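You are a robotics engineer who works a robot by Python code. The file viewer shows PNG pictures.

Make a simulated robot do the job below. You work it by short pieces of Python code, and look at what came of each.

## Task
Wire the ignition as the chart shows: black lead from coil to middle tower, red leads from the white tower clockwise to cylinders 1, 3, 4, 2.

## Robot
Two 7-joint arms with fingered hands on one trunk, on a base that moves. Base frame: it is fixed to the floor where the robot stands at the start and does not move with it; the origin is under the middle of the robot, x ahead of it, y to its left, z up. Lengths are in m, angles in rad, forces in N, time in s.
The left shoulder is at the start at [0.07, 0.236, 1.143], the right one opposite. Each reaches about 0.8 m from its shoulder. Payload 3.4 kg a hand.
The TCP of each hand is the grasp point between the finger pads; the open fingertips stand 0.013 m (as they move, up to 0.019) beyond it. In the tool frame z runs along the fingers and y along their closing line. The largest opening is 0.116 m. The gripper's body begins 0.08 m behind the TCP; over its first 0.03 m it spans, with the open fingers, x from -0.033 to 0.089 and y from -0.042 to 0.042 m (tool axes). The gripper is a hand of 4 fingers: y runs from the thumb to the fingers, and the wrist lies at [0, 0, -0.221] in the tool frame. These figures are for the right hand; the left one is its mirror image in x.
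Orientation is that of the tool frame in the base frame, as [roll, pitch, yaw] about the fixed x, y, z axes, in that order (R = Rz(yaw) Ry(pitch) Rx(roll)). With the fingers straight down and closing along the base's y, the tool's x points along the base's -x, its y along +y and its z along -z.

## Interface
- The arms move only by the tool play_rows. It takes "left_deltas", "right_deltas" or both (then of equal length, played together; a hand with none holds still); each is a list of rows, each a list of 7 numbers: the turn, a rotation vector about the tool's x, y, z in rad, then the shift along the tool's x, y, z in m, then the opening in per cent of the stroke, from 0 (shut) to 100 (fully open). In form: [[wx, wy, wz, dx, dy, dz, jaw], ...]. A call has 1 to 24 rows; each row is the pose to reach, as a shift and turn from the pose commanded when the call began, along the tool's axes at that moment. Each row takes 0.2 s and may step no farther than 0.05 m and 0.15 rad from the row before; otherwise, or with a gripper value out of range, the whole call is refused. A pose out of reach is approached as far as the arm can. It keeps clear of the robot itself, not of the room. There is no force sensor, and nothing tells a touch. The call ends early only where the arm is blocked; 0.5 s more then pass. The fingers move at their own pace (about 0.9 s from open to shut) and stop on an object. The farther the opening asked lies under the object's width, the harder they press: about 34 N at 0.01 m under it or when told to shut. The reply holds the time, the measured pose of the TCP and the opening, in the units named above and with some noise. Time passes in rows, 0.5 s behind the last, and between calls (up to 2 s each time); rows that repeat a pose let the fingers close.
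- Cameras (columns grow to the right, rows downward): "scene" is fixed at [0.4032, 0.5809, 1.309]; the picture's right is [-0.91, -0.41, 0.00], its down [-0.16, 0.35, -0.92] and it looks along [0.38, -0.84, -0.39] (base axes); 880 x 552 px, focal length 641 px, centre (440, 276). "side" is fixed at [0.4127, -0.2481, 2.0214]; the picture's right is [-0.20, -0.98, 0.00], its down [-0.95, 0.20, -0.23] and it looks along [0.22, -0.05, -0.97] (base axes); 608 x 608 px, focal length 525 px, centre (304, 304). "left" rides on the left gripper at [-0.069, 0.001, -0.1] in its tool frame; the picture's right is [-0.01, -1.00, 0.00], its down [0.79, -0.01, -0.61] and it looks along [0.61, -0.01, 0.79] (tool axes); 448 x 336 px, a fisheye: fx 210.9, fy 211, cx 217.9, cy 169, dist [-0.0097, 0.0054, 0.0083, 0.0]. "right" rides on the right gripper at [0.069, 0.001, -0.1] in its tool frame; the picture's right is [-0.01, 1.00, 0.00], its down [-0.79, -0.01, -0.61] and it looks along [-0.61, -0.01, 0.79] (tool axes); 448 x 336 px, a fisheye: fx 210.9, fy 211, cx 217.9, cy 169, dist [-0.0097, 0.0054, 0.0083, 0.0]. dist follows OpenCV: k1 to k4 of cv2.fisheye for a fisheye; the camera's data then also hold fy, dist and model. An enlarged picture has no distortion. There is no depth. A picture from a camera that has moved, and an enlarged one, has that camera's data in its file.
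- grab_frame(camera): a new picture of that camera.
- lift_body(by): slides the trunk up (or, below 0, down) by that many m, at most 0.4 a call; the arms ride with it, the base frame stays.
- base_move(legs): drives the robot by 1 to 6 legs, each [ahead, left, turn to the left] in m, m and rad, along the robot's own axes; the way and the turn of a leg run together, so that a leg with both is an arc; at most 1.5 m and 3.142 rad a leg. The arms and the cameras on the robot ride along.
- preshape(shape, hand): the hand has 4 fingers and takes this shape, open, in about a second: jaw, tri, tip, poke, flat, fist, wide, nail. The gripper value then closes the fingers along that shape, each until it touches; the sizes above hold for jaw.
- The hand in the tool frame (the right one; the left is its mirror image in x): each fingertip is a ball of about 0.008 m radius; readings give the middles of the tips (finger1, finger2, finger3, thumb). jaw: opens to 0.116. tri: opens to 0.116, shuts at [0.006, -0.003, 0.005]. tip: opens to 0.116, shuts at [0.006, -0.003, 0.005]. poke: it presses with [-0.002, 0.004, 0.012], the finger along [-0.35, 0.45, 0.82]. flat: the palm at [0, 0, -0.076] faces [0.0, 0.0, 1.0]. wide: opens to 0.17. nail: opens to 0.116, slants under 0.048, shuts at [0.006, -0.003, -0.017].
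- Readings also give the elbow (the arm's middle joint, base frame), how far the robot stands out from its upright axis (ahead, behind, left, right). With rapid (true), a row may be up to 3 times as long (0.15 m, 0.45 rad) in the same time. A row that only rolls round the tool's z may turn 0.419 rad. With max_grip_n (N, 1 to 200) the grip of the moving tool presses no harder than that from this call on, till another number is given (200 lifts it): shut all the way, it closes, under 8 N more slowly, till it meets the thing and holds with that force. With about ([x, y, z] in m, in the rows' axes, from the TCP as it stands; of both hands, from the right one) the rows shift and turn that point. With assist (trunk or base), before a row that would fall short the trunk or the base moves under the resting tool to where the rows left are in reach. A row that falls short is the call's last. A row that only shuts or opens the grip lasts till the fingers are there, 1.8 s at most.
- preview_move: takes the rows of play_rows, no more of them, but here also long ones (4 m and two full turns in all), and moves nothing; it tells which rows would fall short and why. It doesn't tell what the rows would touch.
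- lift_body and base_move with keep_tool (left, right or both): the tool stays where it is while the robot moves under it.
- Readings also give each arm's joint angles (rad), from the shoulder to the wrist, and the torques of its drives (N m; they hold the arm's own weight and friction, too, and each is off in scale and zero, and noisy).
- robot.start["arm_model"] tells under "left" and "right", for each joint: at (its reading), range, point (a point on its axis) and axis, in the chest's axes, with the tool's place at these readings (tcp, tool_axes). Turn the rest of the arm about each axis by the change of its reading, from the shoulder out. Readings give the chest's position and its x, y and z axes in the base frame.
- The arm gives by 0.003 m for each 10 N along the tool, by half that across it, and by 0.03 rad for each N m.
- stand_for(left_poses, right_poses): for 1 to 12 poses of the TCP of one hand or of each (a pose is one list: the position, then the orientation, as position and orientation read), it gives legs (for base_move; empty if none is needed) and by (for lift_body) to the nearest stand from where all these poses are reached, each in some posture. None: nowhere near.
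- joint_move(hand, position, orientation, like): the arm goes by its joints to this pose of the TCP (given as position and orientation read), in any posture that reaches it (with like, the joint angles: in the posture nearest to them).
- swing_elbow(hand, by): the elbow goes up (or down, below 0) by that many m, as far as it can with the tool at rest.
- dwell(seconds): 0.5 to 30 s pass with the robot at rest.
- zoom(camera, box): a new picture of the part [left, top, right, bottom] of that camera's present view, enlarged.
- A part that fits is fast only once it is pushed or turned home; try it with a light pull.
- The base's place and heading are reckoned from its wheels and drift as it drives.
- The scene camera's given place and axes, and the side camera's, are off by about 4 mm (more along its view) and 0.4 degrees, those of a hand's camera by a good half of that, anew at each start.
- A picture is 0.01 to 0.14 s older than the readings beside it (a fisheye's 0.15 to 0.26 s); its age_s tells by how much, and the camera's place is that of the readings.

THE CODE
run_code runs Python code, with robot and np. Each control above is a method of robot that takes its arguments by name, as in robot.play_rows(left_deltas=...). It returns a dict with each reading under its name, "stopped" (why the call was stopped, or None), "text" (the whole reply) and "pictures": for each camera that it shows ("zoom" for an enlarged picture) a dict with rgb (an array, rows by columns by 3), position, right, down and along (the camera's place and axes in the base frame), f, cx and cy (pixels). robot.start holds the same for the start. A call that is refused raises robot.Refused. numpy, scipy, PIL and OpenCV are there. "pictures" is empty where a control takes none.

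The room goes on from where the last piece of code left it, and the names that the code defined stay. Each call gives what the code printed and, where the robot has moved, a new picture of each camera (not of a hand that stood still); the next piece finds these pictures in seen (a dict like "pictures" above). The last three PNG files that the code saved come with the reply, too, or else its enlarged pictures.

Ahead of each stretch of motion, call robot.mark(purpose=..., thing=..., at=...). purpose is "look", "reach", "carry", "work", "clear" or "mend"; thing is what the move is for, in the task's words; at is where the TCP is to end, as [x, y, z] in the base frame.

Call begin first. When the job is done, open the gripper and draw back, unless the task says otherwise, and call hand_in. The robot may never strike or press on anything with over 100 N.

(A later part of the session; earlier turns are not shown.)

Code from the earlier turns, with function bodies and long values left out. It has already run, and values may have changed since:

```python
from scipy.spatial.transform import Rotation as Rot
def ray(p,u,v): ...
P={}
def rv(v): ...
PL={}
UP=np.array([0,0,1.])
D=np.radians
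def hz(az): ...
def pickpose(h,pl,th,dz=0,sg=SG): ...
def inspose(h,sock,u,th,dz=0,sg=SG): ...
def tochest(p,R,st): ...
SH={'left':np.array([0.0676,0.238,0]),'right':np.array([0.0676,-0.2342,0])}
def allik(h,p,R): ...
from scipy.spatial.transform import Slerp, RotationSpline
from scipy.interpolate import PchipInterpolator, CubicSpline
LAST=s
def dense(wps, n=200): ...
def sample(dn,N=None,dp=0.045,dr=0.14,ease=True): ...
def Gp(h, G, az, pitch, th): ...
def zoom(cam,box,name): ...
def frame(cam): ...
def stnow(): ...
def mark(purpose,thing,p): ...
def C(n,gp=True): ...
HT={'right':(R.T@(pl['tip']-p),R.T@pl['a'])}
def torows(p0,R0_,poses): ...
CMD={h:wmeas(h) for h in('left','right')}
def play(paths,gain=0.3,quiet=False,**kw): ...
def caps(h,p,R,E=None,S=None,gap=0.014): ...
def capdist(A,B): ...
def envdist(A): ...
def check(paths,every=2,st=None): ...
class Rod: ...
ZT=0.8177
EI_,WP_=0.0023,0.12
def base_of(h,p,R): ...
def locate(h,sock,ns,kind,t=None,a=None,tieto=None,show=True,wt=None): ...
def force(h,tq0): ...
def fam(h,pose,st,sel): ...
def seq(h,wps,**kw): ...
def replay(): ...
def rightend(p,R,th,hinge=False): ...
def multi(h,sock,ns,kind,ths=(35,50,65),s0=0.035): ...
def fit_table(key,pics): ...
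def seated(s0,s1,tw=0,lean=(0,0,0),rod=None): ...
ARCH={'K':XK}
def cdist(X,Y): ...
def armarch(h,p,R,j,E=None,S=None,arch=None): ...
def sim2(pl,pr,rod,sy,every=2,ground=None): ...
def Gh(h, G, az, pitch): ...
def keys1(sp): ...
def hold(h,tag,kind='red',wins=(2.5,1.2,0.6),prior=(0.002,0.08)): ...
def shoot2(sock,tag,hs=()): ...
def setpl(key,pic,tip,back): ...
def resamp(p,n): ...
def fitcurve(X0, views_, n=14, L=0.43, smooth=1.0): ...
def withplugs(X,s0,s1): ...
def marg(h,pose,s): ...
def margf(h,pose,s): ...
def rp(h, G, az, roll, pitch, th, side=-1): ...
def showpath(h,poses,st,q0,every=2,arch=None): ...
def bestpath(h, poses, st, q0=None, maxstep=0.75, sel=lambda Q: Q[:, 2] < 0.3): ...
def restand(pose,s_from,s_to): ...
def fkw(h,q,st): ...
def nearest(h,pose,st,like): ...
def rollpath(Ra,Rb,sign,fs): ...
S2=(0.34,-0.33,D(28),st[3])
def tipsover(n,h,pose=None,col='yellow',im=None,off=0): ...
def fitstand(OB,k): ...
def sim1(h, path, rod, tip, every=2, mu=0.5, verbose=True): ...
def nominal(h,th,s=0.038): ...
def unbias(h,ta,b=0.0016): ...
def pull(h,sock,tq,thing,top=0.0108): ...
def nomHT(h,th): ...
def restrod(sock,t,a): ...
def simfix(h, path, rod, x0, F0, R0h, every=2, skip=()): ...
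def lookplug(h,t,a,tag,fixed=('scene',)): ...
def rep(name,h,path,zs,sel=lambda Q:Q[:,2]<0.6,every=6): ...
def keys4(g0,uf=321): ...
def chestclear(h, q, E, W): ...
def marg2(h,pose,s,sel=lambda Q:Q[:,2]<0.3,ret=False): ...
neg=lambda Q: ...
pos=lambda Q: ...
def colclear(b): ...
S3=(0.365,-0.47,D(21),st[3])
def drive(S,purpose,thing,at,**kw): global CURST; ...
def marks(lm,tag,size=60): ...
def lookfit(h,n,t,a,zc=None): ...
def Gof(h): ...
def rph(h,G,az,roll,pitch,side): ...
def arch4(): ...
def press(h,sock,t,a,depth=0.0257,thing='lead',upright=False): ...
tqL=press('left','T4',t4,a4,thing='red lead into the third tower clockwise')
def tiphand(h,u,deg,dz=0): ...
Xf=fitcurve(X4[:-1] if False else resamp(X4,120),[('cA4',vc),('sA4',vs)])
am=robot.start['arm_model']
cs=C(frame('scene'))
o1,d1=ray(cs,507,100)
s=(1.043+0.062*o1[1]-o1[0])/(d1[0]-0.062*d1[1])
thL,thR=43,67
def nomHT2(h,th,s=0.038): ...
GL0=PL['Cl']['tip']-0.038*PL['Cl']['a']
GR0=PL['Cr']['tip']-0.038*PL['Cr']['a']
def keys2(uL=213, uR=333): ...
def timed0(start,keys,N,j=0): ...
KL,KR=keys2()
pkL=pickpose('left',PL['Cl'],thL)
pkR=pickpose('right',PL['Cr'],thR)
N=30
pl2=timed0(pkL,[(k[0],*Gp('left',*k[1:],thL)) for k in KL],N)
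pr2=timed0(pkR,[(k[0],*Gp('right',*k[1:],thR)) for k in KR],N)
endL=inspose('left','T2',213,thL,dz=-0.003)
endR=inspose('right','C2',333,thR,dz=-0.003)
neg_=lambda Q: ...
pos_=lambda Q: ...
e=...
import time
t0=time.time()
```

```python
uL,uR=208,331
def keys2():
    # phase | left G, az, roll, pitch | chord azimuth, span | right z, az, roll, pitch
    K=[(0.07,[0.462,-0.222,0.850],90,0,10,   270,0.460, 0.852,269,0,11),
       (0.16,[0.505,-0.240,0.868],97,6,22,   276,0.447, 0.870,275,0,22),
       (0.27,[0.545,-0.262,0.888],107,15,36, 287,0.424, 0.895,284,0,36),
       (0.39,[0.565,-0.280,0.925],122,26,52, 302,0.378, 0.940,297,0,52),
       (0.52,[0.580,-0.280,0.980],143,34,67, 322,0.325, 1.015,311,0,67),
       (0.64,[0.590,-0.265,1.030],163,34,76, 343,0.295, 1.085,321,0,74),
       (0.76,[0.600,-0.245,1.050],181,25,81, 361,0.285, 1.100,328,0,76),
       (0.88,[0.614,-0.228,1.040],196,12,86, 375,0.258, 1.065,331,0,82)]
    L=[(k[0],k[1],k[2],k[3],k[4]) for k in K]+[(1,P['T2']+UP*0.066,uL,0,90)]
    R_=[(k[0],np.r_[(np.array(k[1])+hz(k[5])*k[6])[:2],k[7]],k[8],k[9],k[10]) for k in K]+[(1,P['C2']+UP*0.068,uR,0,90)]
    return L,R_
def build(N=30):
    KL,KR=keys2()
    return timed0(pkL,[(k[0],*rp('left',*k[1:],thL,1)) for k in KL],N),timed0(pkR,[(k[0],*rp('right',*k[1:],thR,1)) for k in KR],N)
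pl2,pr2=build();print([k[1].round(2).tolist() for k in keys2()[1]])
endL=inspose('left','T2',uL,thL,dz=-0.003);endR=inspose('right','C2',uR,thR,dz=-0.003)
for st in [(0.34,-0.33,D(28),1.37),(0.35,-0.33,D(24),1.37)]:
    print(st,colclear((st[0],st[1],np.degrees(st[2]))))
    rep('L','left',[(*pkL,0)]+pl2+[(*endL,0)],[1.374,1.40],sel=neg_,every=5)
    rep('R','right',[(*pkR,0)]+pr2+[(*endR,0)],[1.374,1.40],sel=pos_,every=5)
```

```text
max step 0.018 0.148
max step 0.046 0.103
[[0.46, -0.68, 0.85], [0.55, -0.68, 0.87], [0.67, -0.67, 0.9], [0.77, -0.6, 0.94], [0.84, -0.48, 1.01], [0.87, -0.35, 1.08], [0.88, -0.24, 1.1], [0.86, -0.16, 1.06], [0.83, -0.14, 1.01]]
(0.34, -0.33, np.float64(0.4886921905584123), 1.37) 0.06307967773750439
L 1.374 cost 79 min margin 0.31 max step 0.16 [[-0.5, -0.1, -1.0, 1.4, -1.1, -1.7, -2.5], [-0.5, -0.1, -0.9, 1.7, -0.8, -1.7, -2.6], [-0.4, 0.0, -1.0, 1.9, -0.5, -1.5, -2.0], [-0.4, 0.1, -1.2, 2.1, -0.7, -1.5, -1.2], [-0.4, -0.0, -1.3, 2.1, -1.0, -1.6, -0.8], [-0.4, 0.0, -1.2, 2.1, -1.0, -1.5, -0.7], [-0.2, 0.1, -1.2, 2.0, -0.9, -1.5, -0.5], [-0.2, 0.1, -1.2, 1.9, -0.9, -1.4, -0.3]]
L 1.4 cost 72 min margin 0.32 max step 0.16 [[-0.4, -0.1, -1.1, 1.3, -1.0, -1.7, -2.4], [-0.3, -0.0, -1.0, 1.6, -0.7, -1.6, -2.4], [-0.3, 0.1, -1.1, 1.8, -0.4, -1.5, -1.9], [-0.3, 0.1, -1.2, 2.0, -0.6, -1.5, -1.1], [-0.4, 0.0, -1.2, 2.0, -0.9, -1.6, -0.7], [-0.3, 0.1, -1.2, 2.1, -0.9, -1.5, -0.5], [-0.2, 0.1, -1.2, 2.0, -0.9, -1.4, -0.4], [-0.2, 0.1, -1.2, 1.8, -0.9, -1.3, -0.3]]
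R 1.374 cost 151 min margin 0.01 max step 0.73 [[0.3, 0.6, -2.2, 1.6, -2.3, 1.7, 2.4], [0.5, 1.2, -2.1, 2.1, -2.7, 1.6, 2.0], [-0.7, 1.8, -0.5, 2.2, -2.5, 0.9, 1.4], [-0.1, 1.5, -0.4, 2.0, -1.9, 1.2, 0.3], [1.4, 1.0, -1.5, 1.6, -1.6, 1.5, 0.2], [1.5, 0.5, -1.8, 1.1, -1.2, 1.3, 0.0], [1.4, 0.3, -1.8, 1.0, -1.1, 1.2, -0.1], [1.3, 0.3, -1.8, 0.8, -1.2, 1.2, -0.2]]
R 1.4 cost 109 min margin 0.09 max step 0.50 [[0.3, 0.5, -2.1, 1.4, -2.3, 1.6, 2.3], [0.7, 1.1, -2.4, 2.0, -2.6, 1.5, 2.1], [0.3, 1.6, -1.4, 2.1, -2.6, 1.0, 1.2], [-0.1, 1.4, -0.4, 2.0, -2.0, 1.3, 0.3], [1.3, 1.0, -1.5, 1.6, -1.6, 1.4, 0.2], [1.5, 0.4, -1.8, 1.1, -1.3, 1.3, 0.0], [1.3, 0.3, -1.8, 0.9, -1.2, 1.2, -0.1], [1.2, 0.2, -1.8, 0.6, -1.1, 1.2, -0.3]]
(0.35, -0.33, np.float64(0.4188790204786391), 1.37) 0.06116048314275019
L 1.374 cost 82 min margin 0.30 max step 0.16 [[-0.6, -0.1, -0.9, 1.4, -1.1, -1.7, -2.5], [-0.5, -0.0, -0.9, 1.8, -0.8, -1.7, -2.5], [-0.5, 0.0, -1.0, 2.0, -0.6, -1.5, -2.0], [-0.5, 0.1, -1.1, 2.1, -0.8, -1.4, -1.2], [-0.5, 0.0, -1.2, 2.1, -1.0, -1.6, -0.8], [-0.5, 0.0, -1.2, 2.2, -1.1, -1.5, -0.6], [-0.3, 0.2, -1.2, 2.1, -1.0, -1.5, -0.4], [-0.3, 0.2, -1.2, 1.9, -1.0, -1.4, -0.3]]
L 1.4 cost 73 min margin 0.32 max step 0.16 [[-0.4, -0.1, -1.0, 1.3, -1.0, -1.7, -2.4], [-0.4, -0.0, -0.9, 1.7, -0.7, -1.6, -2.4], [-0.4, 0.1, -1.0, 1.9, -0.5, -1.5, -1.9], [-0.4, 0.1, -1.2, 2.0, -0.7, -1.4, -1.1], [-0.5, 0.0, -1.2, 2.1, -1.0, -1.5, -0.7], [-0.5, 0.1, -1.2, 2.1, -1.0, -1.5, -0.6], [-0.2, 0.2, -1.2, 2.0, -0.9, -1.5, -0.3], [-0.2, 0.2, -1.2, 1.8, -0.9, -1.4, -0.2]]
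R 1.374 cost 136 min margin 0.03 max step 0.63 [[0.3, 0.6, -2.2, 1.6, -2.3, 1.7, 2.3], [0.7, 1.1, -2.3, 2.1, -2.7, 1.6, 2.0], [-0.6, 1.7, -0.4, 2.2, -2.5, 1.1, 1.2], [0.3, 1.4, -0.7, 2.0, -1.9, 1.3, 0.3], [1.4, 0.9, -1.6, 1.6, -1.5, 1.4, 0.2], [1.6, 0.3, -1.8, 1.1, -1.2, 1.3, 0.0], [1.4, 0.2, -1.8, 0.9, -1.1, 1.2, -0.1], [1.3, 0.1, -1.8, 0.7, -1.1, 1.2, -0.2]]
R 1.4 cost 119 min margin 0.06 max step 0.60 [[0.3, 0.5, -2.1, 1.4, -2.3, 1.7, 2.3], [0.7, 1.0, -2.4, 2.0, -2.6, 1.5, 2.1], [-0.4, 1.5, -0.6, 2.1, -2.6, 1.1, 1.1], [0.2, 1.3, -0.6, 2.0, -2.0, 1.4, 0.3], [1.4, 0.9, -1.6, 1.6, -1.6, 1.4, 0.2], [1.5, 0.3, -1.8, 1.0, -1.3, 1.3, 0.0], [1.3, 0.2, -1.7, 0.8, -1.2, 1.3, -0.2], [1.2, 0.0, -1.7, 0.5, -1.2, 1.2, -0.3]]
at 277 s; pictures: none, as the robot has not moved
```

```python
K2=[[0.07,[0.462,-0.222,0.850],90,0,10,   270,0.459, 0.852,275,2,11],
    [0.16,[0.505,-0.240,0.868],97,6,22,   277,0.444, 0.870,290,8,22],
    [0.27,[0.545,-0.262,0.888],107,15,36, 289,0.418, 0.895,306,14,36],
    [0.39,[0.565,-0.280,0.925],122,26,52, 304,0.374, 0.940,319,14,52],
    [0.52,[0.580,-0.280,0.980],143,34,67, 323,0.323, 1.015,327,8,67],
    [0.64,[0.590,-0.265,1.030],163,34,76, 343,0.295, 1.085,331,2,74],
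    [0.76,[0.600,-0.245,1.050],181,25,81, 361,0.285, 1.100,332,0,76],
    [0.88,[0.614,-0.228,1.040],196,12,86, 375,0.258, 1.065,332,0,82]]
def keys2():
    L=[(k[0],k[1],k[2],k[3],k[4]) for k in K2]+[(1,P['T2']+UP*0.066,uL,0,90)]
    R_=[(k[0],np.r_[(np.array(k[1])+hz(k[5])*k[6])[:2],k[7]],k[8],k[9],k[10]) for k in K2]+[(1,P['C2']+UP*0.068,uR,0,90)]
    return L,R_
def build(N=30):
    KL,KR=keys2()
    return timed0(pkL,[(k[0],*rp('left',*k[1:],thL,1)) for k in KL],N),timed0(pkR,[(k[0],*rp('right',*k[1:],thR,-1)) for k in KR],N)
pl2,pr2=build();print([k[1].round(2).tolist() for k in keys2()[1]])
for st in [(0.34,-0.33,D(28),1.37),(0.35,-0.345,D(27),1.37),(0.35,-0.36,D(26),1.37)]:
    print(st,colclear((st[0],st[1],np.degrees(st[2]))))
    rep('L','left',[(*pkL,0)]+pl2+[(*endL,0)],[1.374,1.40],sel=neg_,every=15)
    rep('R','right',[(*pkR,0)]+pr2+[(*endR,0)],[1.374,1.40],sel=pos_,every=4)
```

```text
max step 0.018 0.148
max step 0.045 0.121
[[0.46, -0.68, 0.85], [0.56, -0.68, 0.87], [0.68, -0.66, 0.9], [0.77, -0.59, 0.94], [0.84, -0.47, 1.01], [0.87, -0.35, 1.08], [0.88, -0.24, 1.1], [0.86, -0.16, 1.06], [0.83, -0.14, 1.01]]
(0.34, -0.33, np.float64(0.4886921905584123), 1.37) 0.06307967773750439
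L 1.374 cost 79 min margin 0.31 max step 0.16 [[-0.5, -0.1, -1.0, 1.4, -1.1, -1.7, -2.5], [-0.4, 0.1, -1.2, 2.1, -0.7, -1.5, -1.2], [-0.2, 0.1, -1.2, 2.0, -0.9, -1.5, -0.5], [-0.2, 0.1, -1.2, 1.9, -0.9, -1.4, -0.3]]
L 1.4 cost 72 min margin 0.32 max step 0.16 [[-0.4, -0.1, -1.1, 1.3, -1.0, -1.7, -2.4], [-0.3, 0.1, -1.2, 2.0, -0.6, -1.5, -1.1], [-0.2, 0.1, -1.2, 2.0, -0.9, -1.4, -0.4], [-0.2, 0.1, -1.2, 1.8, -0.9, -1.3, -0.3]]
R 1.374 no IK [8, 9, 10]
R 1.4 no IK [8, 9, 10]
(0.35, -0.345, np.float64(0.47123889803846897), 1.37) 0.05425723116729836
L 1.374 cost 83 min margin 0.32 max step 0.16 [[-0.5, -0.0, -1.0, 1.5, -1.1, -1.7, -2.5], [-0.5, 0.1, -1.1, 2.1, -0.7, -1.4, -1.3], [-0.3, 0.2, -1.2, 2.1, -1.0, -1.4, -0.5], [-0.3, 0.2, -1.1, 2.0, -1.0, -1.3, -0.4]]
L 1.4 cost 74 min margin 0.35 max step 0.16 [[-0.4, -0.0, -1.0, 1.3, -1.0, -1.6, -2.4], [-0.4, 0.2, -1.1, 2.0, -0.7, -1.4, -1.2], [-0.2, 0.2, -1.2, 2.0, -0.9, -1.4, -0.4], [-0.2, 0.2, -1.2, 1.9, -0.9, -1.3, -0.3]]
R 1.374 no IK [9, 10]
R 1.4 no IK [9, 10]
(0.35, -0.36, np.float64(0.4537856055185257), 1.37) 0.05543696010998461
L 1.374 cost 89 min margin 0.27 max step 0.16 [[-0.6, -0.0, -0.9, 1.5, -1.1, -1.6, -2.5], [-0.5, 0.1, -1.1, 2.2, -0.7, -1.4, -1.3], [-0.5, 0.1, -1.0, 2.1, -1.0, -1.3, -0.6], [-0.5, 0.1, -1.0, 2.0, -1.0, -1.2, -0.5]]
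L 1.4 cost 77 min margin 0.33 max step 0.16 [[-0.5, -0.0, -0.9, 1.4, -1.1, -1.6, -2.5], [-0.5, 0.2, -1.1, 2.1, -0.7, -1.4, -1.2], [-0.4, 0.2, -1.1, 2.1, -1.0, -1.3, -0.5], [-0.4, 0.2, -1.1, 1.9, -1.0, -1.2, -0.3]]
R 1.374 no IK [9, 10]
R 1.4 no IK [9, 10, 31]
at 277 s; pictures: none, as the robot has not moved
```

```python
K2=[[0.07,[0.462,-0.222,0.848],90,0,7,   271,0.462, 0.850,268,0,8],
    [0.18,[0.510,-0.240,0.862],98,6,14,   280,0.457, 0.860,271,-5,13],
    [0.30,[0.550,-0.262,0.880],108,15,28, 292,0.438, 0.880,279,-12,26],
    [0.42,[0.570,-0.280,0.920],122,26,48, 306,0.385, 0.930,293,-12,48],
    [0.54,[0.580,-0.280,0.980],143,34,67, 323,0.323, 1.015,310,-6,67],
    [0.65,[0.590,-0.265,1.030],163,34,76, 343,0.295, 1.085,321,0,74],
    [0.77,[0.600,-0.245,1.050],181,25,81, 361,0.285, 1.100,328,0,76],
    [0.88,[0.614,-0.228,1.040],196,12,86, 375,0.258, 1.065,331,0,82]]
pl2,pr2=build(32);print([k[1].round(2).tolist() for k in keys2()[1]])
for st in [(0.34,-0.33,D(28),1.37),(0.33,-0.34,D(30),1.37),(0.345,-0.35,D(27),1.37)]:
    print(st,colclear((st[0],st[1],np.degrees(st[2]))))
    rep('L','left',[(*pkL,0)]+pl2+[(*endL,0)],[1.374,1.40],sel=neg_,every=15)
    rep('R','right',[(*pkR,0)]+pr2+[(*endR,0)],[1.374,1.40],sel=pos_,every=4)
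```

```text
max step 0.016 0.159
max step 0.046 0.122
[[0.47, -0.68, 0.85], [0.59, -0.69, 0.86], [0.71, -0.67, 0.88], [0.8, -0.59, 0.93], [0.84, -0.47, 1.01], [0.87, -0.35, 1.08], [0.88, -0.24, 1.1], [0.86, -0.16, 1.06], [0.83, -0.14, 1.01]]
(0.34, -0.33, np.float64(0.4886921905584123), 1.37) 0.06307967773750439
L 1.374 cost 89 min margin 0.26 max step 0.16 [[-0.5, -0.1, -1.0, 1.4, -1.1, -1.7, -2.5], [-0.3, 0.1, -1.2, 2.0, -0.6, -1.5, -1.5], [-0.3, 0.1, -1.2, 2.1, -0.9, -1.5, -0.5], [-0.2, 0.1, -1.2, 1.9, -0.9, -1.4, -0.3]]
L 1.4 cost 82 min margin 0.29 max step 0.16 [[-0.4, -0.1, -1.1, 1.3, -1.0, -1.7, -2.4], [-0.3, 0.1, -1.2, 1.9, -0.6, -1.5, -1.4], [-0.3, 0.1, -1.2, 2.0, -0.9, -1.5, -0.4], [-0.2, 0.1, -1.2, 1.8, -0.9, -1.3, -0.3]]
R 1.374 cost 83 min margin 0.32 max step 0.46 [[0.3, 0.6, -2.2, 1.6, -2.3, 1.7, 2.4], [0.5, 1.0, -2.2, 1.9, -2.5, 1.6, 2.1], [0.6, 1.3, -1.9, 2.0, -2.5, 1.5, 1.5], [0.0, 1.5, -0.9, 2.0, -2.4, 1.3, 0.8], [1.0, 1.5, -1.6, 2.0, -1.9, 1.2, 0.3], [1.5, 1.2, -1.7, 1.8, -1.5, 1.4, 0.2], [1.7, 0.7, -1.9, 1.4, -1.3, 1.3, 0.1], [1.5, 0.4, -1.8, 1.1, -1.2, 1.3, 0.0], [1.4, 0.3, -1.8, 1.0, -1.1, 1.2, -0.1], [1.3, 0.3, -1.8, 0.8, -1.2, 1.2, -0.2]]
R 1.4 cost 73 min margin 0.35 max step 0.33 [[0.3, 0.5, -2.1, 1.4, -2.3, 1.6, 2.3], [0.5, 0.9, -2.1, 1.8, -2.5, 1.6, 2.1], [0.7, 1.2, -2.0, 1.8, -2.5, 1.4, 1.5], [0.7, 1.4, -1.6, 1.9, -2.4, 1.2, 0.9], [1.5, 1.4, -2.1, 1.9, -1.9, 1.1, 0.4], [1.6, 1.1, -1.9, 1.8, -1.5, 1.3, 0.2], [1.6, 0.7, -1.8, 1.4, -1.4, 1.3, 0.1], [1.4, 0.4, -1.8, 1.0, -1.2, 1.3, -0.0], [1.3, 0.3, -1.8, 0.9, -1.2, 1.2, -0.1], [1.2, 0.2, -1.8, 0.6, -1.1, 1.2, -0.3]]
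(0.33, -0.34, np.float64(0.5235987755982988), 1.37) 0.06849355483198488
L 1.374 cost 89 min margin 0.26 max step 0.16 [[-0.4, -0.1, -1.1, 1.4, -1.0, -1.7, -2.5], [-0.3, 0.1, -1.1, 2.0, -0.5, -1.5, -1.5], [-0.2, 0.1, -1.2, 2.1, -0.9, -1.5, -0.5], [-0.1, 0.2, -1.2, 1.9, -0.8, -1.4, -0.3]]
L 1.4 cost 82 min margin 0.28 max step 0.16 [[-0.4, -0.1, -1.1, 1.3, -1.0, -1.7, -2.4], [-0.2, 0.1, -1.2, 1.9, -0.5, -1.5, -1.4], [-0.2, 0.1, -1.2, 2.0, -0.8, -1.5, -0.4], [-0.1, 0.2, -1.3, 1.8, -0.8, -1.3, -0.3]]
R 1.374 cost 84 min margin 0.33 max step 0.56 [[0.3, 0.6, -2.2, 1.6, -2.2, 1.7, 2.4], [0.5, 1.0, -2.2, 1.9, -2.4, 1.6, 2.2], [0.6, 1.3, -1.9, 2.0, -2.5, 1.5, 1.5], [-0.0, 1.5, -0.8, 2.0, -2.4, 1.3, 0.8], [1.1, 1.5, -1.6, 2.0, -1.9, 1.2, 0.4], [1.5, 1.2, -1.7, 1.8, -1.5, 1.4, 0.2], [1.6, 0.7, -1.8, 1.4, -1.3, 1.3, 0.1], [1.5, 0.4, -1.8, 1.0, -1.2, 1.3, -0.0], [1.4, 0.3, -1.8, 0.9, -1.1, 1.2, -0.1], [1.3, 0.3, -1.8, 0.7, -1.1, 1.2, -0.2]]
R 1.4 cost 74 min margin 0.37 max step 0.31 [[0.3, 0.5, -2.1, 1.4, -2.2, 1.6, 2.3], [0.5, 0.9, -2.1, 1.8, -2.4, 1.6, 2.1], [0.7, 1.2, -2.0, 1.8, -2.4, 1.4, 1.5], [0.7, 1.4, -1.6, 1.9, -2.3, 1.2, 0.9], [1.5, 1.4, -2.2, 1.9, -1.9, 1.1, 0.4], [1.6, 1.1, -1.9, 1.7, -1.5, 1.3, 0.2], [1.6, 0.7, -1.8, 1.4, -1.4, 1.3, 0.1], [1.4, 0.4, -1.8, 1.0, -1.2, 1.3, -0.0], [1.3, 0.3, -1.8, 0.8, -1.1, 1.2, -0.2], [1.2, 0.2, -1.8, 0.5, -1.1, 1.2, -0.3]]
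(0.345, -0.35, np.float64(0.47123889803846897), 1.37) 0.05897723116729836
L 1.374 cost 92 min margin 0.28 max step 0.16 [[-0.5, -0.1, -0.9, 1.5, -1.1, -1.6, -2.5], [-0.4, 0.1, -1.1, 2.1, -0.6, -1.5, -1.5], [-0.4, 0.1, -1.1, 2.1, -1.0, -1.4, -0.6], [-0.3, 0.2, -1.1, 2.0, -1.0, -1.3, -0.4]]
L 1.4 cost 82 min margin 0.32 max step 0.17 [[-0.4, -0.0, -1.0, 1.4, -1.0, -1.6, -2.4], [-0.4, 0.1, -1.1, 2.0, -0.6, -1.4, -1.5], [-0.3, 0.2, -1.2, 2.1, -0.9, -1.5, -0.4], [-0.2, 0.2, -1.2, 1.9, -0.9, -1.3, -0.3]]
R 1.374 cost 77 min margin 0.30 max step 0.31 [[0.3, 0.5, -2.2, 1.6, -2.2, 1.7, 2.4], [0.5, 0.9, -2.2, 1.9, -2.4, 1.7, 2.2], [0.8, 1.2, -2.1, 2.0, -2.4, 1.5, 1.6], [0.8, 1.4, -1.7, 2.0, -2.3, 1.3, 0.9], [1.5, 1.4, -2.1, 2.0, -1.9, 1.2, 0.4], [1.6, 1.1, -1.8, 1.8, -1.5, 1.3, 0.3], [1.6, 0.6, -1.9, 1.3, -1.3, 1.3, 0.1], [1.5, 0.3, -1.7, 1.0, -1.3, 1.3, 0.0], [1.3, 0.2, -1.7, 0.8, -1.2, 1.3, -0.1], [1.2, 0.1, -1.7, 0.6, -1.2, 1.2, -0.2]]
R 1.4 cost 74 min margin 0.34 max step 0.36 [[0.3, 0.5, -2.1, 1.4, -2.2, 1.7, 2.3], [0.5, 0.8, -2.1, 1.8, -2.4, 1.6, 2.1], [0.7, 1.1, -2.0, 1.9, -2.4, 1.5, 1.6], [0.8, 1.3, -1.7, 1.9, -2.4, 1.3, 0.9], [1.4, 1.4, -2.0, 1.9, -1.9, 1.2, 0.4], [1.5, 1.1, -1.8, 1.7, -1.5, 1.3, 0.3], [1.6, 0.6, -1.9, 1.3, -1.3, 1.3, 0.1], [1.4, 0.3, -1.7, 0.9, -1.3, 1.3, -0.0], [1.3, 0.2, -1.7, 0.7, -1.2, 1.2, -0.2], [1.2, -0.0, -1.7, 0.4, -1.2, 1.2, -0.3]]
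at 277 s; pictures: none, as the robot has not moved
```

```python
HTsave=dict(HT);HT['left']=nomHT2('left',thL);HT['right']=nomHT2('right',thR)
rodC=Rod(EI_,WP_);x0,F0=base_of('left',*pkL);p,R=pkR;e=p+R@HT['right'][0];rodC.init([x0,(x0+e)/2+UP*0.002,e],F0);sy=np.sign(R[:,1]@pkL[1][:,1])
oo=sim2(pl2,pr2,rodC,sy,every=1,ground=lambda X:np.full(len(X),ZT))
HT.update(HTsave)
st=(0.34,-0.335,D(28),1.39)
oL=bestpath('left',pl2,st,sel=neg_)[1];oR=bestpath('right',pr2,st,sel=pos_)[1];c=np.array([st[0],st[1],st[3]]);Rz=rv([0,0,st[2]])
for k in range(0,32,2):
    A=caps('left',*pl2[k][:2],c+Rz@oL[k][2],c+Rz@SH['left']);B=caps('right',*pr2[k][:2],c+Rz@oR[k][2],c+Rz@SH['right'])
    print(k,envdist(A),envdist(B),capdist(A,B),armarch('right',*pr2[k],c+Rz@oR[k][2],c+Rz@SH['right']))
```

```text
0 pivot L -0.011 R 0.010 F 0.35 apex [ 0.43 -0.66  0.83] arch {'K': 0.257, '1': 0.245, '3': 0.283, '4': 0.274} (0.165, 'prox', '1') (0.294, 'wrist', '4') own (0.032, 'tip') (0.011, 'box')
1 pivot L -0.019 R 0.018 F 0.39 apex [ 0.45 -0.65  0.85] arch {'K': 0.243, '1': 0.232, '3': 0.271, '4': 0.26} (0.152, 'prox', '1') (0.284, 'wrist', '4') own (0.032, 'tip') (0.017, 'box')
2 pivot L -0.021 R 0.020 F 0.33 apex [ 0.48 -0.65  0.85] arch {'K': 0.231, '1': 0.22, '3': 0.258, '4': 0.246} (0.141, 'prox', '1') (0.273, 'wrist', '4') own (0.032, 'tip') (0.02, 'box')
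3 pivot L -0.023 R 0.021 F 0.34 apex [ 0.48 -0.27  0.86] arch {'K': 0.217, '1': 0.208, '3': 0.245, '4': 0.231} (0.129, 'prox', '1') (0.26, 'wrist', '4') own (0.032, 'tip') (0.021, 'box')
4 pivot L -0.024 R 0.021 F 0.37 apex [ 0.5  -0.28  0.86] arch {'K': 0.204, '1': 0.197, '3': 0.232, '4': 0.217} (0.118, 'prox', '1') (0.248, 'wrist', '4') own (0.032, 'tip') (0.023, 'box')
5 pivot L -0.024 R 0.022 F 0.40 apex [ 0.52 -0.29  0.87] arch {'K': 0.192, '1': 0.188, '3': 0.221, '4': 0.203} (0.109, 'prox', '1') (0.239, 'wrist', '4') own (0.032, 'tip') (0.024, 'box')
6 pivot L -0.024 R 0.022 F 0.46 apex [ 0.53 -0.3   0.88] arch {'K': 0.181, '1': 0.179, '3': 0.21, '4': 0.19} (0.101, 'prox', '1') (0.232, 'wrist', '4') own (0.032, 'tip') (0.025, 'box')
7 pivot L -0.023 R 0.020 F 0.51 apex [ 0.55 -0.31  0.89] arch {'K': 0.172, '1': 0.172, '3': 0.201, '4': 0.178} (0.094, 'prox', '1') (0.214, 'wrist', '4') own (0.032, 'tip') (0.026, 'box')
8 pivot L -0.017 R 0.013 F 0.53 apex [ 0.59 -0.34  0.9 ] arch {'K': 0.163, '1': 0.166, '3': 0.193, '4': 0.166} (0.089, 'prox', '1') (0.199, 'wrist', '4') own (0.032, 'tip') (0.021, 'box')
9 pivot L -0.009 R 0.006 F 0.51 apex [ 0.66 -0.42  0.93] arch {'K': 0.156, '1': 0.161, '3': 0.186, '4': 0.156} (0.086, 'prox', '1') (0.191, 'wrist', '4') own (0.032, 'tip') (0.013, 'box')
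10 pivot L -0.005 R 0.003 F 0.48 apex [ 0.68 -0.44  0.97] arch {'K': 0.148, '1': 0.155, '3': 0.179, '4': 0.145} (0.084, 'prox', '1') (0.188, 'wrist', '4') own (0.032, 'tip') (0.009, 'box')
11 pivot L -0.003 R 0.002 F 0.46 apex [ 0.69 -0.44  1.  ] arch {'K': 0.14, '1': 0.149, '3': 0.173, '4': 0.135} (0.08, 'prox', 'K') (0.184, 'wrist', '4') own (0.032, 'tip') (0.008, 'box')
12 pivot L -0.002 R 0.001 F 0.44 apex [ 0.7  -0.43  1.03] arch {'K': 0.132, '1': 0.143, '3': 0.166, '4': 0.127} (0.076, 'prox', 'K') (0.182, 'wrist', '4') own (0.032, 'tip') (0.008, 'box')
13 pivot L -0.002 R 0.002 F 0.42 apex [ 0.7  -0.42  1.05] arch {'K': 0.125, '1': 0.137, '3': 0.159, '4': 0.119} (0.074, 'prox', 'K') (0.181, 'wrist', '4') own (0.032, 'tip') (0.009, 'box')
14 pivot L -0.001 R 0.002 F 0.41 apex [ 0.71 -0.41  1.08] arch {'K': 0.118, '1': 0.13, '3': 0.153, '4': 0.11} (0.074, 'prox', 'K') (0.179, 'wrist', '4') own (0.032, 'tip') (0.01, 'box')
15 pivot L -0.000 R 0.002 F 0.40 apex [ 0.72 -0.39  1.11] arch {'K': 0.112, '1': 0.125, '3': 0.148, '4': 0.1} (0.078, 'prox', 'K') (0.165, 'prox', '4') own (0.032, 'tip') (0.012, 'box')
16 pivot L -0.000 R 0.004 F 0.38 apex [ 0.72 -0.38  1.14] arch {'K': 0.108, '1': 0.12, '3': 0.141, '4': 0.091} (0.082, 'prox', '1') (0.135, 'prox', '4') own (0.032, 'tip') (0.014, 'box')
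17 pivot L -0.000 R 0.005 F 0.38 apex [ 0.73 -0.36  1.16] arch {'K': 0.104, '1': 0.116, '3': 0.123, '4': 0.079} (0.084, 'prox', '1') (0.108, 'prox', '4') own (0.032, 'tip') (0.015, 'box')
18 pivot L -0.000 R 0.006 F 0.37 apex [ 0.74 -0.33  1.19] arch {'K': 0.1, '1': 0.111, '3': 0.104, '4': 0.069} (0.085, 'tip', 'K') (0.088, 'prox', '4') own (0.032, 'tip') (0.016, 'box')
19 pivot L -0.001 R 0.007 F 0.36 apex [ 0.75 -0.31  1.2 ] arch {'K': 0.097, '1': 0.107, '3': 0.089, '4': 0.064} (0.082, 'tip', 'K') (0.069, 'tip', '4') own (0.032, 'tip') (0.018, 'box')
20 pivot L -0.001 R 0.008 F 0.36 apex [ 0.75 -0.29  1.22] arch {'K': 0.094, '1': 0.102, '3': 0.078, '4': 0.059} (0.08, 'tip', 'K') (0.055, 'tip', '4') own (0.032, 'tip') (0.018, 'box')
21 pivot L -0.002 R 0.008 F 0.36 apex [ 0.75 -0.27  1.22] arch {'K': 0.091, '1': 0.097, '3': 0.068, '4': 0.051} (0.077, 'tip', '4') (0.042, 'tip', '4') own (0.032, 'tip') (0.018, 'box')
22 pivot L -0.002 R 0.008 F 0.35 apex [ 0.75 -0.25  1.23] arch {'K': 0.087, '1': 0.091, '3': 0.061, '4': 0.056} (0.071, 'tip', '4') (0.04, 'tip', '4') own (0.032, 'tip') (0.018, 'box')
23 pivot L -0.003 R 0.008 F 0.35 apex [ 0.75 -0.23  1.23] arch {'K': 0.083, '1': 0.085, '3': 0.057, '4': 0.06} (0.065, 'tip', '4') (0.041, 'prox', '4') own (0.032, 'tip') (0.019, 'box')
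24 pivot L -0.004 R 0.008 F 0.35 apex [ 0.75 -0.21  1.23] arch {'K': 0.077, '1': 0.078, '3': 0.054, '4': 0.058} (0.06, 'tip', '4') (0.042, 'prox', '4') own (0.032, 'tip') (0.019, 'box')
25 pivot L -0.003 R 0.007 F 0.35 apex [ 0.75 -0.2   1.23] arch {'K': 0.07, '1': 0.072, '3': 0.051, '4': 0.055} (0.054, 'tip', '4') (0.042, 'prox', '3') own (0.032, 'tip') (0.018, 'box')
26 pivot L -0.003 R 0.006 F 0.36 apex [ 0.74 -0.19  1.22] arch {'K': 0.063, '1': 0.065, '3': 0.048, '4': 0.052} (0.049, 'tip', '4') (0.034, 'prox', '3') own (0.032, 'tip') (0.016, 'box')
27 pivot L -0.002 R 0.004 F 0.36 apex [ 0.74 -0.18  1.21] arch {'K': 0.056, '1': 0.06, '3': 0.045, '4': 0.049} (0.044, 'tip', '4') (0.029, 'prox', '3') own (0.032, 'tip') (0.014, 'box')
28 pivot L -0.002 R 0.002 F 0.37 apex [ 0.73 -0.18  1.21] arch {'K': 0.049, '1': 0.055, '3': 0.04, '4': 0.046} (0.037, 'tip', 'K') (0.024, 'prox', '3') own (0.032, 'tip') (0.013, 'box')
29 pivot L -0.001 R 0.001 F 0.37 apex [ 0.73 -0.18  1.2 ] arch {'K': 0.043, '1': 0.05, '3': 0.034, '4': 0.043} (0.031, 'tip', 'K') (0.02, 'prox', '3') own (0.032, 'tip') (0.011, 'box')
30 pivot L 0.000 R -0.001 F 0.38 apex [ 0.73 -0.18  1.19] arch {'K': 0.036, '1': 0.046, '3': 0.026, '4': 0.041} (0.026, 'tip', 'K') (0.017, 'prox', '3') own (0.032, 'tip') (0.008, 'box')
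31 pivot L 0.000 R -0.002 F 0.38 apex [ 0.73 -0.18  1.19] arch {'K': 0.034, '1': 0.045, '3': 0.023, '4': 0.039} (0.023, 'tip', 'K') (0.016, 'prox', '3') own (0.032, 'tip') (0.007, 'box')
0 (0.0068, 'tip', 'table') (0.0074, 'tip', 'table') (0.026, 'wrist', 'wrist') (0.294, 'wrist', '4')
2 (0.0237, 'tip', 'table') (0.025, 'tip', 'table') (0.052, 'wrist', 'wrist') (0.273, 'wrist', '4')
4 (0.0309, 'tip', 'table') (0.0297, 'tip', 'table') (0.075, 'wrist', 'wrist') (0.248, 'wrist', '4')
6 (0.0382, 'tip', 'table') (0.036, 'tip', 'table') (0.109, 'wrist', 'wrist') (0.232, 'wrist', '4')
8 (0.0292, 'prox', 'cap') (0.0461, 'tip', 'table') (0.151, 'wrist', 'wrist') (0.199, 'wrist', '4')
10 (0.0256, 'prox', 'cap') (0.064, 'tip', 'table') (0.2, 'wrist', 'wrist') (0.188, 'wrist', '4')
12 (0.0318, 'prox', 'T2') (0.0939, 'tip', 'table') (0.223, 'wrist', 'upper') (0.182, 'wrist', '4')
14 (0.0473, 'tip', 'T2') (0.1139, 'cam', 'wall') (0.21, 'wrist', 'upper') (0.179, 'wrist', '4')
16 (0.0586, 'tip', 'T2') (0.0825, 'cam', 'wall') (0.193, 'wrist', 'upper') (0.135, 'prox', '4')
18 (0.0742, 'tip', 'T2') (0.0559, 'cam', 'wall') (0.17, 'wrist', 'upper') (0.088, 'prox', '4')
20 (0.0856, 'tip', 'plugM') (0.0373, 'cam', 'wall') (0.153, 'wrist', 'upper') (0.055, 'tip', '4')
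22 (0.0845, 'tip', 'plugM') (0.0268, 'cam', 'wall') (0.149, 'wrist', 'upper') (0.04, 'tip', '4')
24 (0.0781, 'tip', 'plugM') (0.024, 'cam', 'wall') (0.153, 'wrist', 'upper') (0.042, 'prox', '4')
26 (0.0645, 'tip', 'plugM') (0.0347, 'cam', 'wall') (0.168, 'wrist', 'upper') (0.034, 'prox', '3')
28 (0.05, 'tip', 'plugM') (0.0398, 'wrist', 'wall') (0.18, 'wrist', 'upper') (0.024, 'prox', '3')
30 (0.0328, 'tip', 'plugM') (0.045, 'wrist', 'wall') (0.176, 'tip', 'prox') (0.017, 'prox', '3')
at 277 s; pictures: none, as the robot has not moved
```

```python
st=stnow();S4=(0.343,-0.342,D(27.5),st[3]);print(colclear((0.343,-0.342,27.5)))
hovL=(pkL[0]+UP*0.034,pkL[1]);hovR=(pkR[0]+UP*0.034,pkR[1])
preL=restand(hovL,S4,st);preR=restand(hovR,S4,st);print(preL[0],preR[0])
pL,RL_=CMD['left'];pR,RR_=CMD['right'];pL=pL+UP*0.0015
ul,ur=hz(253),hz(322)
headL=[(pL,RL_,0),(pL,RL_,20)];headR=[(pR,RR_,0),(pR,RR_,20)]
kL=[(0.07,pL+ul*0.016+UP*0.006,RL_),(0.15,pL+ul*0.042+UP*0.015,RL_),
    (0.33,*rp('left',[0.625,-0.305,0.985],132,80,70,thL,1)),(0.52,*rp('left',[0.585,-0.335,0.945],104,60,48,thL,1)),(0.75,*rp('left',[0.535,-0.352,0.895],87,30,23,thL,1)),(1,*preL)]
kR=[(0.07,pR+ur*0.014+UP*0.008,RR_),(0.15,pR+ur*0.032+hz(270)*0.012+UP*0.025,RR_),
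    (0.33,*rp('right',[0.845,-0.45,0.98],303,-5,70,thR,-1)),(0.52,*rp('right',[0.80,-0.63,0.92],284,-10,40,thR,-1)),(0.75,*rp('right',[0.64,-0.78,0.875],266,-8,12,thR,-1)),(1,*preR)]
N=24
bl=timed0((pL,RL_),kL,N,j=20);br=timed0((pR,RR_),kR,N,j=20)
bl=[(a,b,20 if i<4 else 25) for i,(a,b,c) in enumerate(bl)];br=[(a,b,20 if i<4 else 25) for i,(a,b,c) in enumerate(br)]
o=showpath('left',bl,st,LAST['left_joint angles'],every=2);o=showpath('right',br,st,LAST['right_joint angles'],every=2)
rep('R','right',br,[st[3]],sel=pos_,every=4)
```

```text
0.06041614408516832
[ 0.4801 -0.3392  0.8771] [ 0.3959 -0.8103  0.8799]
max step 0.018 0.204
max step 0.048 0.134
0 [ 0.675 -0.235  0.962] ([-0.1, -0.1, -0.8, 1.7, -1.0, -1.7, 0.0], 0.26, 0.02, [0.35, -0.26, 1.1]) (-0.0002, 'tip', 'plugT4') (0.011, 'tip', '4')
2 [ 0.668 -0.259  0.972] ([-0.1, -0.1, -0.9, 1.7, -1.1, -1.8, 0.0], 0.22, 0.03, [0.35, -0.28, 1.11]) (0.0132, 'tip', 'plugT4') (0.019, 'tip', '4')
4 [ 0.653 -0.284  0.976] ([-0.2, -0.1, -0.9, 1.7, -1.1, -1.8, -0.1], 0.25, 0.16, [0.33, -0.28, 1.11]) (0.0381, 'tip', 'plugT4') (0.042, 'tip', '4')
6 [ 0.623 -0.304  0.976] ([-0.3, 0.0, -1.0, 1.9, -1.1, -1.7, -0.4], 0.34, 0.16, [0.28, -0.27, 1.11]) (0.0608, 'tip', 'T2') (0.069, 'tip', '4')
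8 [ 0.599 -0.316  0.973] ([-0.4, 0.2, -1.1, 2.0, -1.1, -1.6, -0.8], 0.39, 0.14, [0.26, -0.23, 1.11]) (0.073, 'tip', 'T2') (0.088, 'tip', '4')
10 [ 0.58  -0.322  0.956] ([-0.3, 0.3, -1.2, 2.1, -1.0, -1.6, -1.0], 0.44, 0.13, [0.25, -0.19, 1.12]) (0.0785, 'tip', 'cap') (0.106, 'prox', '4')
12 [ 0.563 -0.327  0.938] ([-0.3, 0.4, -1.2, 2.1, -0.8, -1.5, -1.3], 0.41, 0.17, [0.25, -0.16, 1.12]) (0.0822, 'tip', 'cap') (0.119, 'prox', '4')
14 [ 0.548 -0.332  0.923] ([-0.3, 0.4, -1.2, 2.1, -0.8, -1.5, -1.6], 0.44, 0.15, [0.25, -0.17, 1.12]) (0.0721, 'tip', 'plate') (0.133, 'prox', 'K')
16 [ 0.533 -0.336  0.908] ([-0.3, 0.4, -1.2, 2.0, -0.7, -1.6, -1.9], 0.41, 0.15, [0.25, -0.18, 1.12]) (0.0631, 'tip', 'table') (0.144, 'prox', '4')
18 [ 0.517 -0.337  0.897] ([-0.3, 0.3, -1.2, 1.9, -0.7, -1.7, -2.1], 0.3, 0.08, [0.26, -0.19, 1.11]) (0.0509, 'tip', 'table') (0.159, 'prox', '4')
20 [ 0.501 -0.339  0.887] ([-0.3, 0.2, -1.2, 1.8, -0.8, -1.8, -2.3], 0.19, 0.08, [0.27, -0.22, 1.11]) (0.0415, 'tip', 'table') (0.176, 'prox', '4')
22 [ 0.484 -0.339  0.879] ([-0.4, 0.1, -1.2, 1.6, -0.9, -1.9, -2.5], 0.15, 0.11, [0.26, -0.26, 1.11]) (0.0352, 'tip', 'table') (0.196, 'prox', '4')
23 [ 0.48  -0.339  0.877] ([-0.4, 0.0, -1.1, 1.6, -1.0, -1.8, -2.6], 0.18, 0.09, [0.25, -0.27, 1.12]) (0.0342, 'tip', 'table') (0.201, 'prox', '4')
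0 [ 0.842 -0.311  0.965] ([1.3, 0.3, -1.8, 1.0, -1.3, 1.1, 0.1], 0.69, 0.03, [0.77, -0.62, 1.29]) (-0.0041, 'tip', 'plugC4') (0.003, 'box', '4')
2 [ 0.858 -0.327  0.981] ([1.3, 0.3, -1.8, 1.1, -1.2, 1.1, 0.0], 0.74, 0.03, [0.77, -0.63, 1.3]) (0.0148, 'tip', 'plugC4') (0.019, 'tip', '4')
4 [ 0.863 -0.365  0.988] ([1.4, 0.5, -1.8, 1.2, -1.3, 1.1, 0.2], 0.76, 0.16, [0.78, -0.66, 1.31]) (0.0385, 'tip', 'plugC4') (0.041, 'tip', '4')
6 [ 0.859 -0.429  0.986] ([1.4, 0.6, -1.9, 1.5, -1.5, 1.1, 0.5], 0.7, 0.14, [0.78, -0.71, 1.33]) (0.0558, 'tip', 'cover') (0.088, 'prox', '4')
8 [ 0.852 -0.502  0.978] ([1.4, 0.8, -1.9, 1.7, -1.8, 1.2, 0.8], 0.64, 0.12, [0.77, -0.75, 1.33]) (0.0904, 'cam', 'wall') (0.143, 'box', '4')
10 [ 0.829 -0.589  0.951] ([1.3, 0.9, -2.0, 1.8, -2.0, 1.4, 1.0], 0.58, 0.11, [0.75, -0.77, 1.32]) (0.1119, 'tip', 'table') (0.175, 'wrist', '4')
12 [ 0.796 -0.663  0.927] ([1.2, 0.9, -2.0, 1.9, -2.1, 1.5, 1.2], 0.51, 0.09, [0.74, -0.79, 1.3]) (0.0844, 'tip', 'table') (0.195, 'wrist', '4')
14 [ 0.739 -0.73   0.91 ] ([1.1, 1.0, -2.1, 1.9, -2.2, 1.6, 1.4], 0.4, 0.1, [0.72, -0.81, 1.28]) (0.064, 'tip', 'table') (0.232, 'wrist', '4')
16 [ 0.668 -0.779  0.896] ([0.9, 1.0, -2.0, 1.9, -2.3, 1.7, 1.6], 0.3, 0.12, [0.7, -0.82, 1.26]) (0.0489, 'tip', 'table') (0.27, 'wrist', '4')
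18 [ 0.593 -0.796  0.889] ([0.7, 0.9, -2.0, 1.9, -2.3, 1.8, 1.8], 0.22, 0.12, [0.68, -0.81, 1.23]) (0.0412, 'tip', 'table') (0.305, 'wrist', '4')
20 [ 0.51  -0.805  0.883] ([0.5, 0.9, -2.0, 1.9, -2.3, 1.8, 2.1], 0.19, 0.12, [0.65, -0.81, 1.19]) (0.036, 'tip', 'table') (0.348, 'wrist', '4')
22 [ 0.418 -0.81   0.88 ] ([0.3, 0.7, -2.0, 1.8, -2.3, 1.8, 2.3], 0.17, 0.12, [0.61, -0.79, 1.16]) (0.034, 'tip', 'table') (0.385, 'wrist', '4')
23 [ 0.396 -0.81   0.88 ] ([0.2, 0.7, -2.0, 1.7, -2.3, 1.8, 2.4], 0.17, 0.05, [0.6, -0.79, 1.15]) (0.0343, 'tip', 'table') (0.396, 'wrist', '4')
R 1.3739 cost 56 min margin 0.27 max step 0.16 [[1.2, 0.3, -1.7, 1.0, -1.3, 1.1, 0.1], [1.3, 0.5, -1.7, 1.2, -1.4, 1.2, 0.2], [1.3, 0.8, -1.8, 1.7, -1.8, 1.3, 0.7], [1.2, 0.9, -2.0, 1.9, -2.1, 1.5, 1.2], [1.0, 1.0, -2.2, 1.9, -2.2, 1.7, 1.6], [0.7, 0.8, -2.3, 1.9, -2.2, 1.7, 2.2], [0.4, 0.6, -2.2, 1.7, -2.2, 1.7, 2.5]]
at 277 s; pictures: none, as the robot has not moved
```

```python
mark('work','red lead in the third tower clockwise (light pull)',CMD['left'][0]+UP*0.002)
r=play({'left':[(CMD['left'][0]+UP*0.002,CMD['left'][1],0)]},gain=0,quiet=True);print(force('left',tqL).round(1))
ns=shoot2('T4','T4q');locate('left','T4',ns,'red',t=P['T4']-UP*0.016,a=-UP,show=False)
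pL,RL_=CMD['left'];pR,RR_=CMD['right']
wl=[(pL,RL_,20),(pL+ul*0.016+UP*0.005,RL_,20),(pL+ul*0.040+UP*0.014,rv(UP*D(-4))@RL_,21)]+[(k[1],k[2],25) for k in kL[2:]]
wr=[(pR,RR_,24),(pR+ur*0.014+UP*0.008,RR_,24),(pR+ur*0.032+hz(270)*0.012+UP*0.025,RR_,24)]+[(k[1],k[2],25) for k in kR[2:]]
bl=sample(dense(wl),dr=0.145);print(len(bl),len(sample(dense(wr))))
N=len(bl);br=timed0((pR,RR_),[(ph,w[0],w[1]) for ph,w in zip((0.05,0.11,0.29,0.49,0.73,1),wr[1:])],N,j=24)
bl=[(pL,RL_,20)]+bl;br=[(pR,RR_,24)]+br
for k in range(0,5): print(k,(bl[k][0]-pL).round(3),bl[k][2],envdist(caps('left',*bl[k][:2],gap=0.0196)),(br[k][0]-pR).round(3),envdist(caps('right',*br[k][:2],gap=0.022)))
check({'left':bl,'right':br},every=4)
idx=list(range(len(bl)-1,0,-2))[::-1];print(robot.preview_move(left_deltas=torows(*CMD['left'],[bl[i] for i in idx]),right_deltas=torows(*CMD['right'],[br[i] for i in idx]))['text'][:600])
```

```text
err [-0.0006  0.0013 -0.0012] [-0.0048  0.0011 -0.0049]
[-1.5 -2.9 -7.4]
plug tip [ 0.6782 -0.2193  0.9308] axis [ 0.0055 -0.0218 -0.9997] n {'cT4q': 65, 'sT4q': 43} med 0.29
tip - hole (mm) [ -0.1  -0.1 -16.7] tilt deg [ 0.3 -1.2]
24 21
max step 0.045 0.127
0 [0. 0. 0.] 20 (0.0, 'tip', 'plugT4') [0. 0. 0.] (-0.0011, 'tip', 'plugC4')
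1 [-0.007 -0.022  0.008] 20.270915270879723 (0.008, 'tip', 'plugT4') [ 0.005 -0.003  0.003] (-0.0013, 'tip', 'plugC4')
2 [-0.019 -0.047  0.014] 21.449324258086122 (0.0311, 'tip', 'plugT4') [ 0.016 -0.014  0.013] (0.0092, 'tip', 'plugC4')
3 [-0.031 -0.059  0.015] 22.231256348198723 (0.0451, 'tip', 'plugT4') [ 0.025 -0.032  0.025] (0.0274, 'wrist', 'wall')
4 [-0.042 -0.068  0.015] 23.01318843831132 (0.0565, 'tip', 'T2') [ 0.025 -0.056  0.025] (0.0386, 'tip', 'plugC4')
0 l [ 0.68 -0.23  0.96] (0.27, 0.02) (0.0, 'tip', 'plugT4') r [ 0.84 -0.31  0.96] (0.69, 0.03) (-0.0012, 'tip', 'plugC4') arms (0.081, 'prox', 'tip') span 0.18
4 l [ 0.63 -0.3   0.98] (0.32, 0.12) (0.0559, 'tip', 'T2') r [ 0.86 -0.37  0.99] (0.76, 0.16) (0.0386, 'tip', 'plugC4') arms (0.139, 'prox', 'prox') span 0.24
8 l [ 0.6  -0.32  0.97] (0.46, 0.12) (0.0735, 'tip', 'T2') r [ 0.85 -0.5   0.98] (0.65, 0.11) (0.0888, 'cam', 'wall') arms (0.208, 'prox', 'prox') span 0.31
12 l [ 0.57 -0.32  0.95] (0.42, 0.08) (0.0789, 'tip', 'cap') r [ 0.8  -0.65  0.93] (0.53, 0.09) (0.088, 'tip', 'table') arms (0.231, 'box', 'wrist') span 0.4
16 l [ 0.55 -0.33  0.92] (0.44, 0.14) (0.0713, 'tip', 'plate') r [ 0.69 -0.77  0.9 ] (0.32, 0.11) (0.0519, 'tip', 'table') arms (0.197, 'box', 'wrist') span 0.46
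20 l [ 0.52 -0.34  0.9 ] (0.28, 0.1) (0.0503, 'tip', 'table') r [ 0.54 -0.8   0.88] (0.2, 0.11) (0.0377, 'tip', 'table') arms (0.107, 'wrist', 'wrist') span 0.47
24 l [ 0.48 -0.34  0.88] (0.14, 0.1) (0.0342, 'tip', 'table') r [ 0.4  -0.81  0.88] (0.17, 0.05) (0.0343, 'tip', 'table') arms (0.02, 'wrist', 'wrist') span 0.48
left [-0.39  0.05 -1.17  1.6  -0.94 -1.87 -2.52] [ 0.34 -0.24  1.12]
right [ 0.23  0.68 -2.04  1.73 -2.35  1.84  2.37] [ 0.47 -0.85  1.15]
every row is in reach
left fingertips at the last pose, as now bent (base frame): [[0.48, -0.33, 0.888], [0.467, -0.357, 0.863], [0.493, -0.361, 0.863], [0.489, -0.333, 0.889]]
right fingertips at the last pose, as now bent (base frame): [[0.398, -0.83, 0.897], [0.392, -0.815, 0.861], [0.418, -0.819, 0.861], [0.407, -0.83, 0.897]]
at 278 s; pictures: scene, side, 748_zoom.png, 750_zoom.png
```

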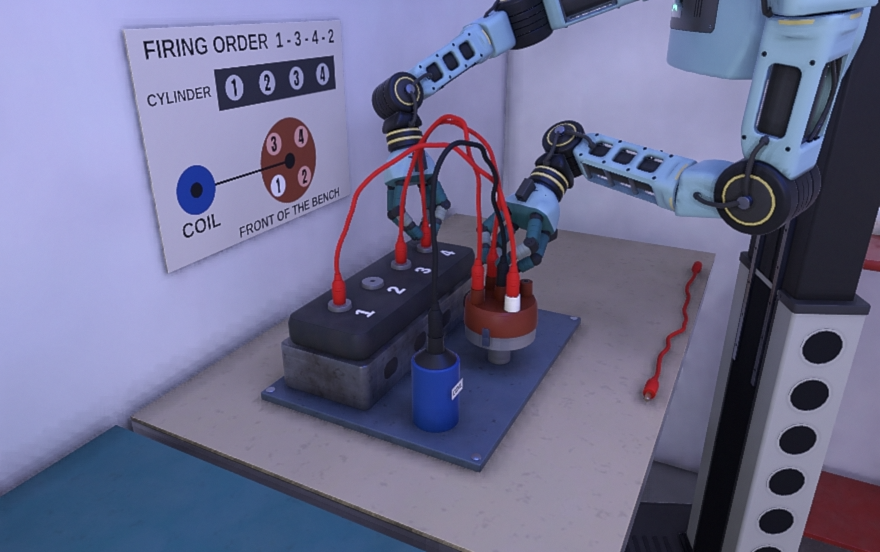

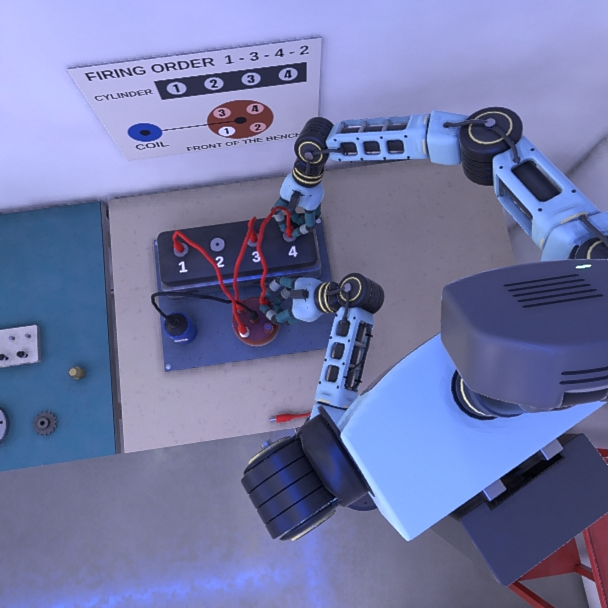

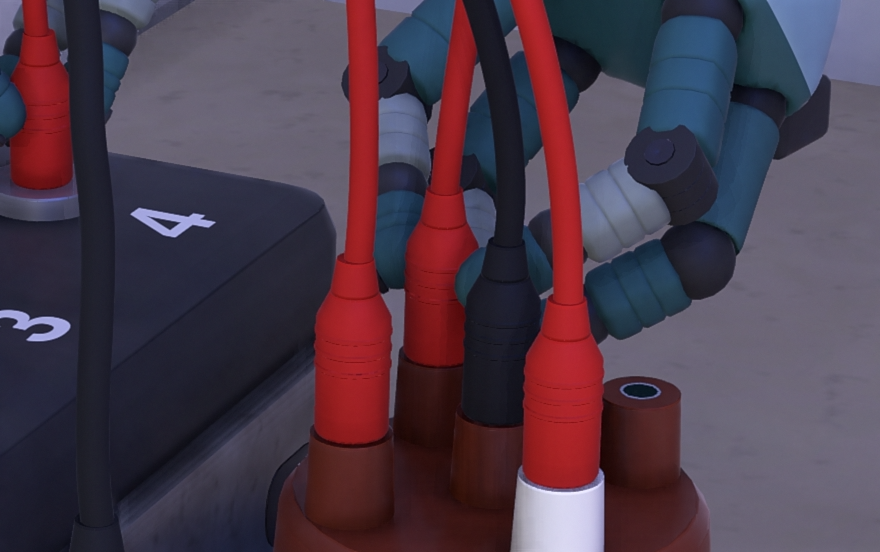

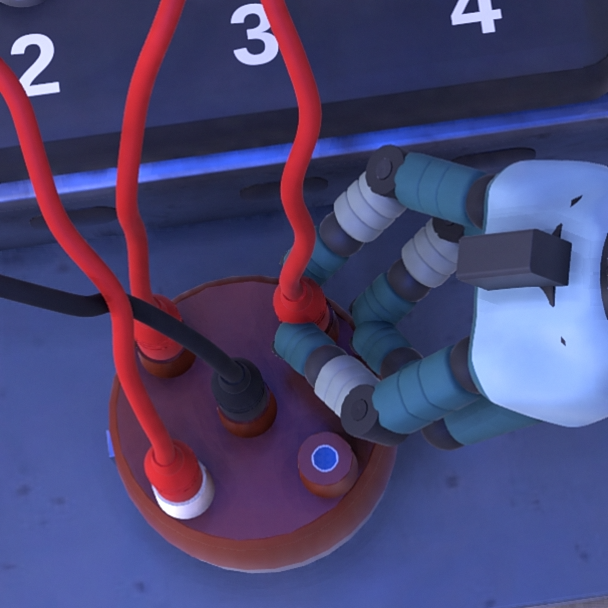

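```python
aL=[(pL,RL_,20),(pL+ul*0.007+UP*0.002,RL_,20),bl[1],bl[2]];aR=[(pR,RR_,24),br[1],br[2],br[3]]
restL=bl[3:];restR=br[4:]+[br[-1]]
print(len(restL),len(restR))
mark('clear','red lead for cylinder 4',aR[-1][0]);r=play({'left':aL,'right':aR},gain=0)
if not r['stopped']:
    mark('reach','red lead for cylinder 2',restR[-1][0]);r=play({'left':restL,'right':restR},gain=0.5)
zoom('scene',[300,180,560,343],'c4done')
```

```text
22 22
err [0.0003 0.0011 0.0013] [ 0.0002 -0.0034  0.0023]
left t 279.7 p [ 0.658  -0.2769  0.9767] rpy [-3.094  -0.891   1.1007] gap 0.0246 q [-0.211 -0.093 -0.932  1.752 -1.126 -1.74  -0.059] tq [2.99, -6.21, -0.85, 4.86, -0.75, -0.07, -0.06] chest z 1.374
  tips [[-0.0185, 0.02, 0.0048], [0.0195, 0.0207, 0.0053], [0.019, -0.0203, 0.0053], [-0.0185, -0.0199, 0.0039]]
err [ 0.0004 -0.0015  0.0001] [ 0.0037  0.0011 -0.0014]
right t 279.7 p [ 0.8635 -0.3428  0.988 ] rpy [-3.119   0.41   -0.6713] gap 0.0284 q [ 1.286  0.4   -1.712  1.112 -1.269  1.152  0.056] tq [16.91, -0.67, 6.84, 0.45, 0.27, 0.08, -0.03] chest z 1.374
  tips [[0.0197, 0.0218, 0.0054], [-0.0193, 0.0218, 0.0039], [-0.0196, -0.0222, 0.0045], [0.0187, -0.022, 0.0048]]
err [ 0.0011  0.0008 -0.0005] [-0.0038 -0.0013 -0.001 ]
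left t 285.6 p [ 0.4812 -0.3385  0.8766] rpy [-3.139   0.747  -1.7473] gap 0.0276 q [-0.225  0.11  -1.332  1.604 -0.728 -1.981 -2.403] tq [0.64, -5.12, -0.91, 4.8, -0.5, -0.58, -0.07] chest z 1.3735
  tips [[-0.0188, 0.0217, 0.0054], [0.0192, 0.0218, 0.0055], [0.0185, -0.0216, 0.0056], [-0.0192, -0.0221, 0.0048]]
err [-0.0026 -0.0012  0.0008] [0.0007 0.0021 0.0003]
right t 285.6 p [ 0.3933 -0.8115  0.8807] rpy [ 3.136  -1.169  -1.7423] gap 0.0285 q [ 0.403  0.579 -2.272  1.733 -2.175  1.719  2.475] tq [0.53, 2.03, -0.57, 3.52, 0.5, 0.54, 0.05] chest z 1.3735
  tips [[0.0197, 0.0218, 0.0054], [-0.0193, 0.0218, 0.0039], [-0.0196, -0.0222, 0.0045], [0.0187, -0.022, 0.0048]]
at 286 s; pictures: scene, right, left, side, c4done.png
```

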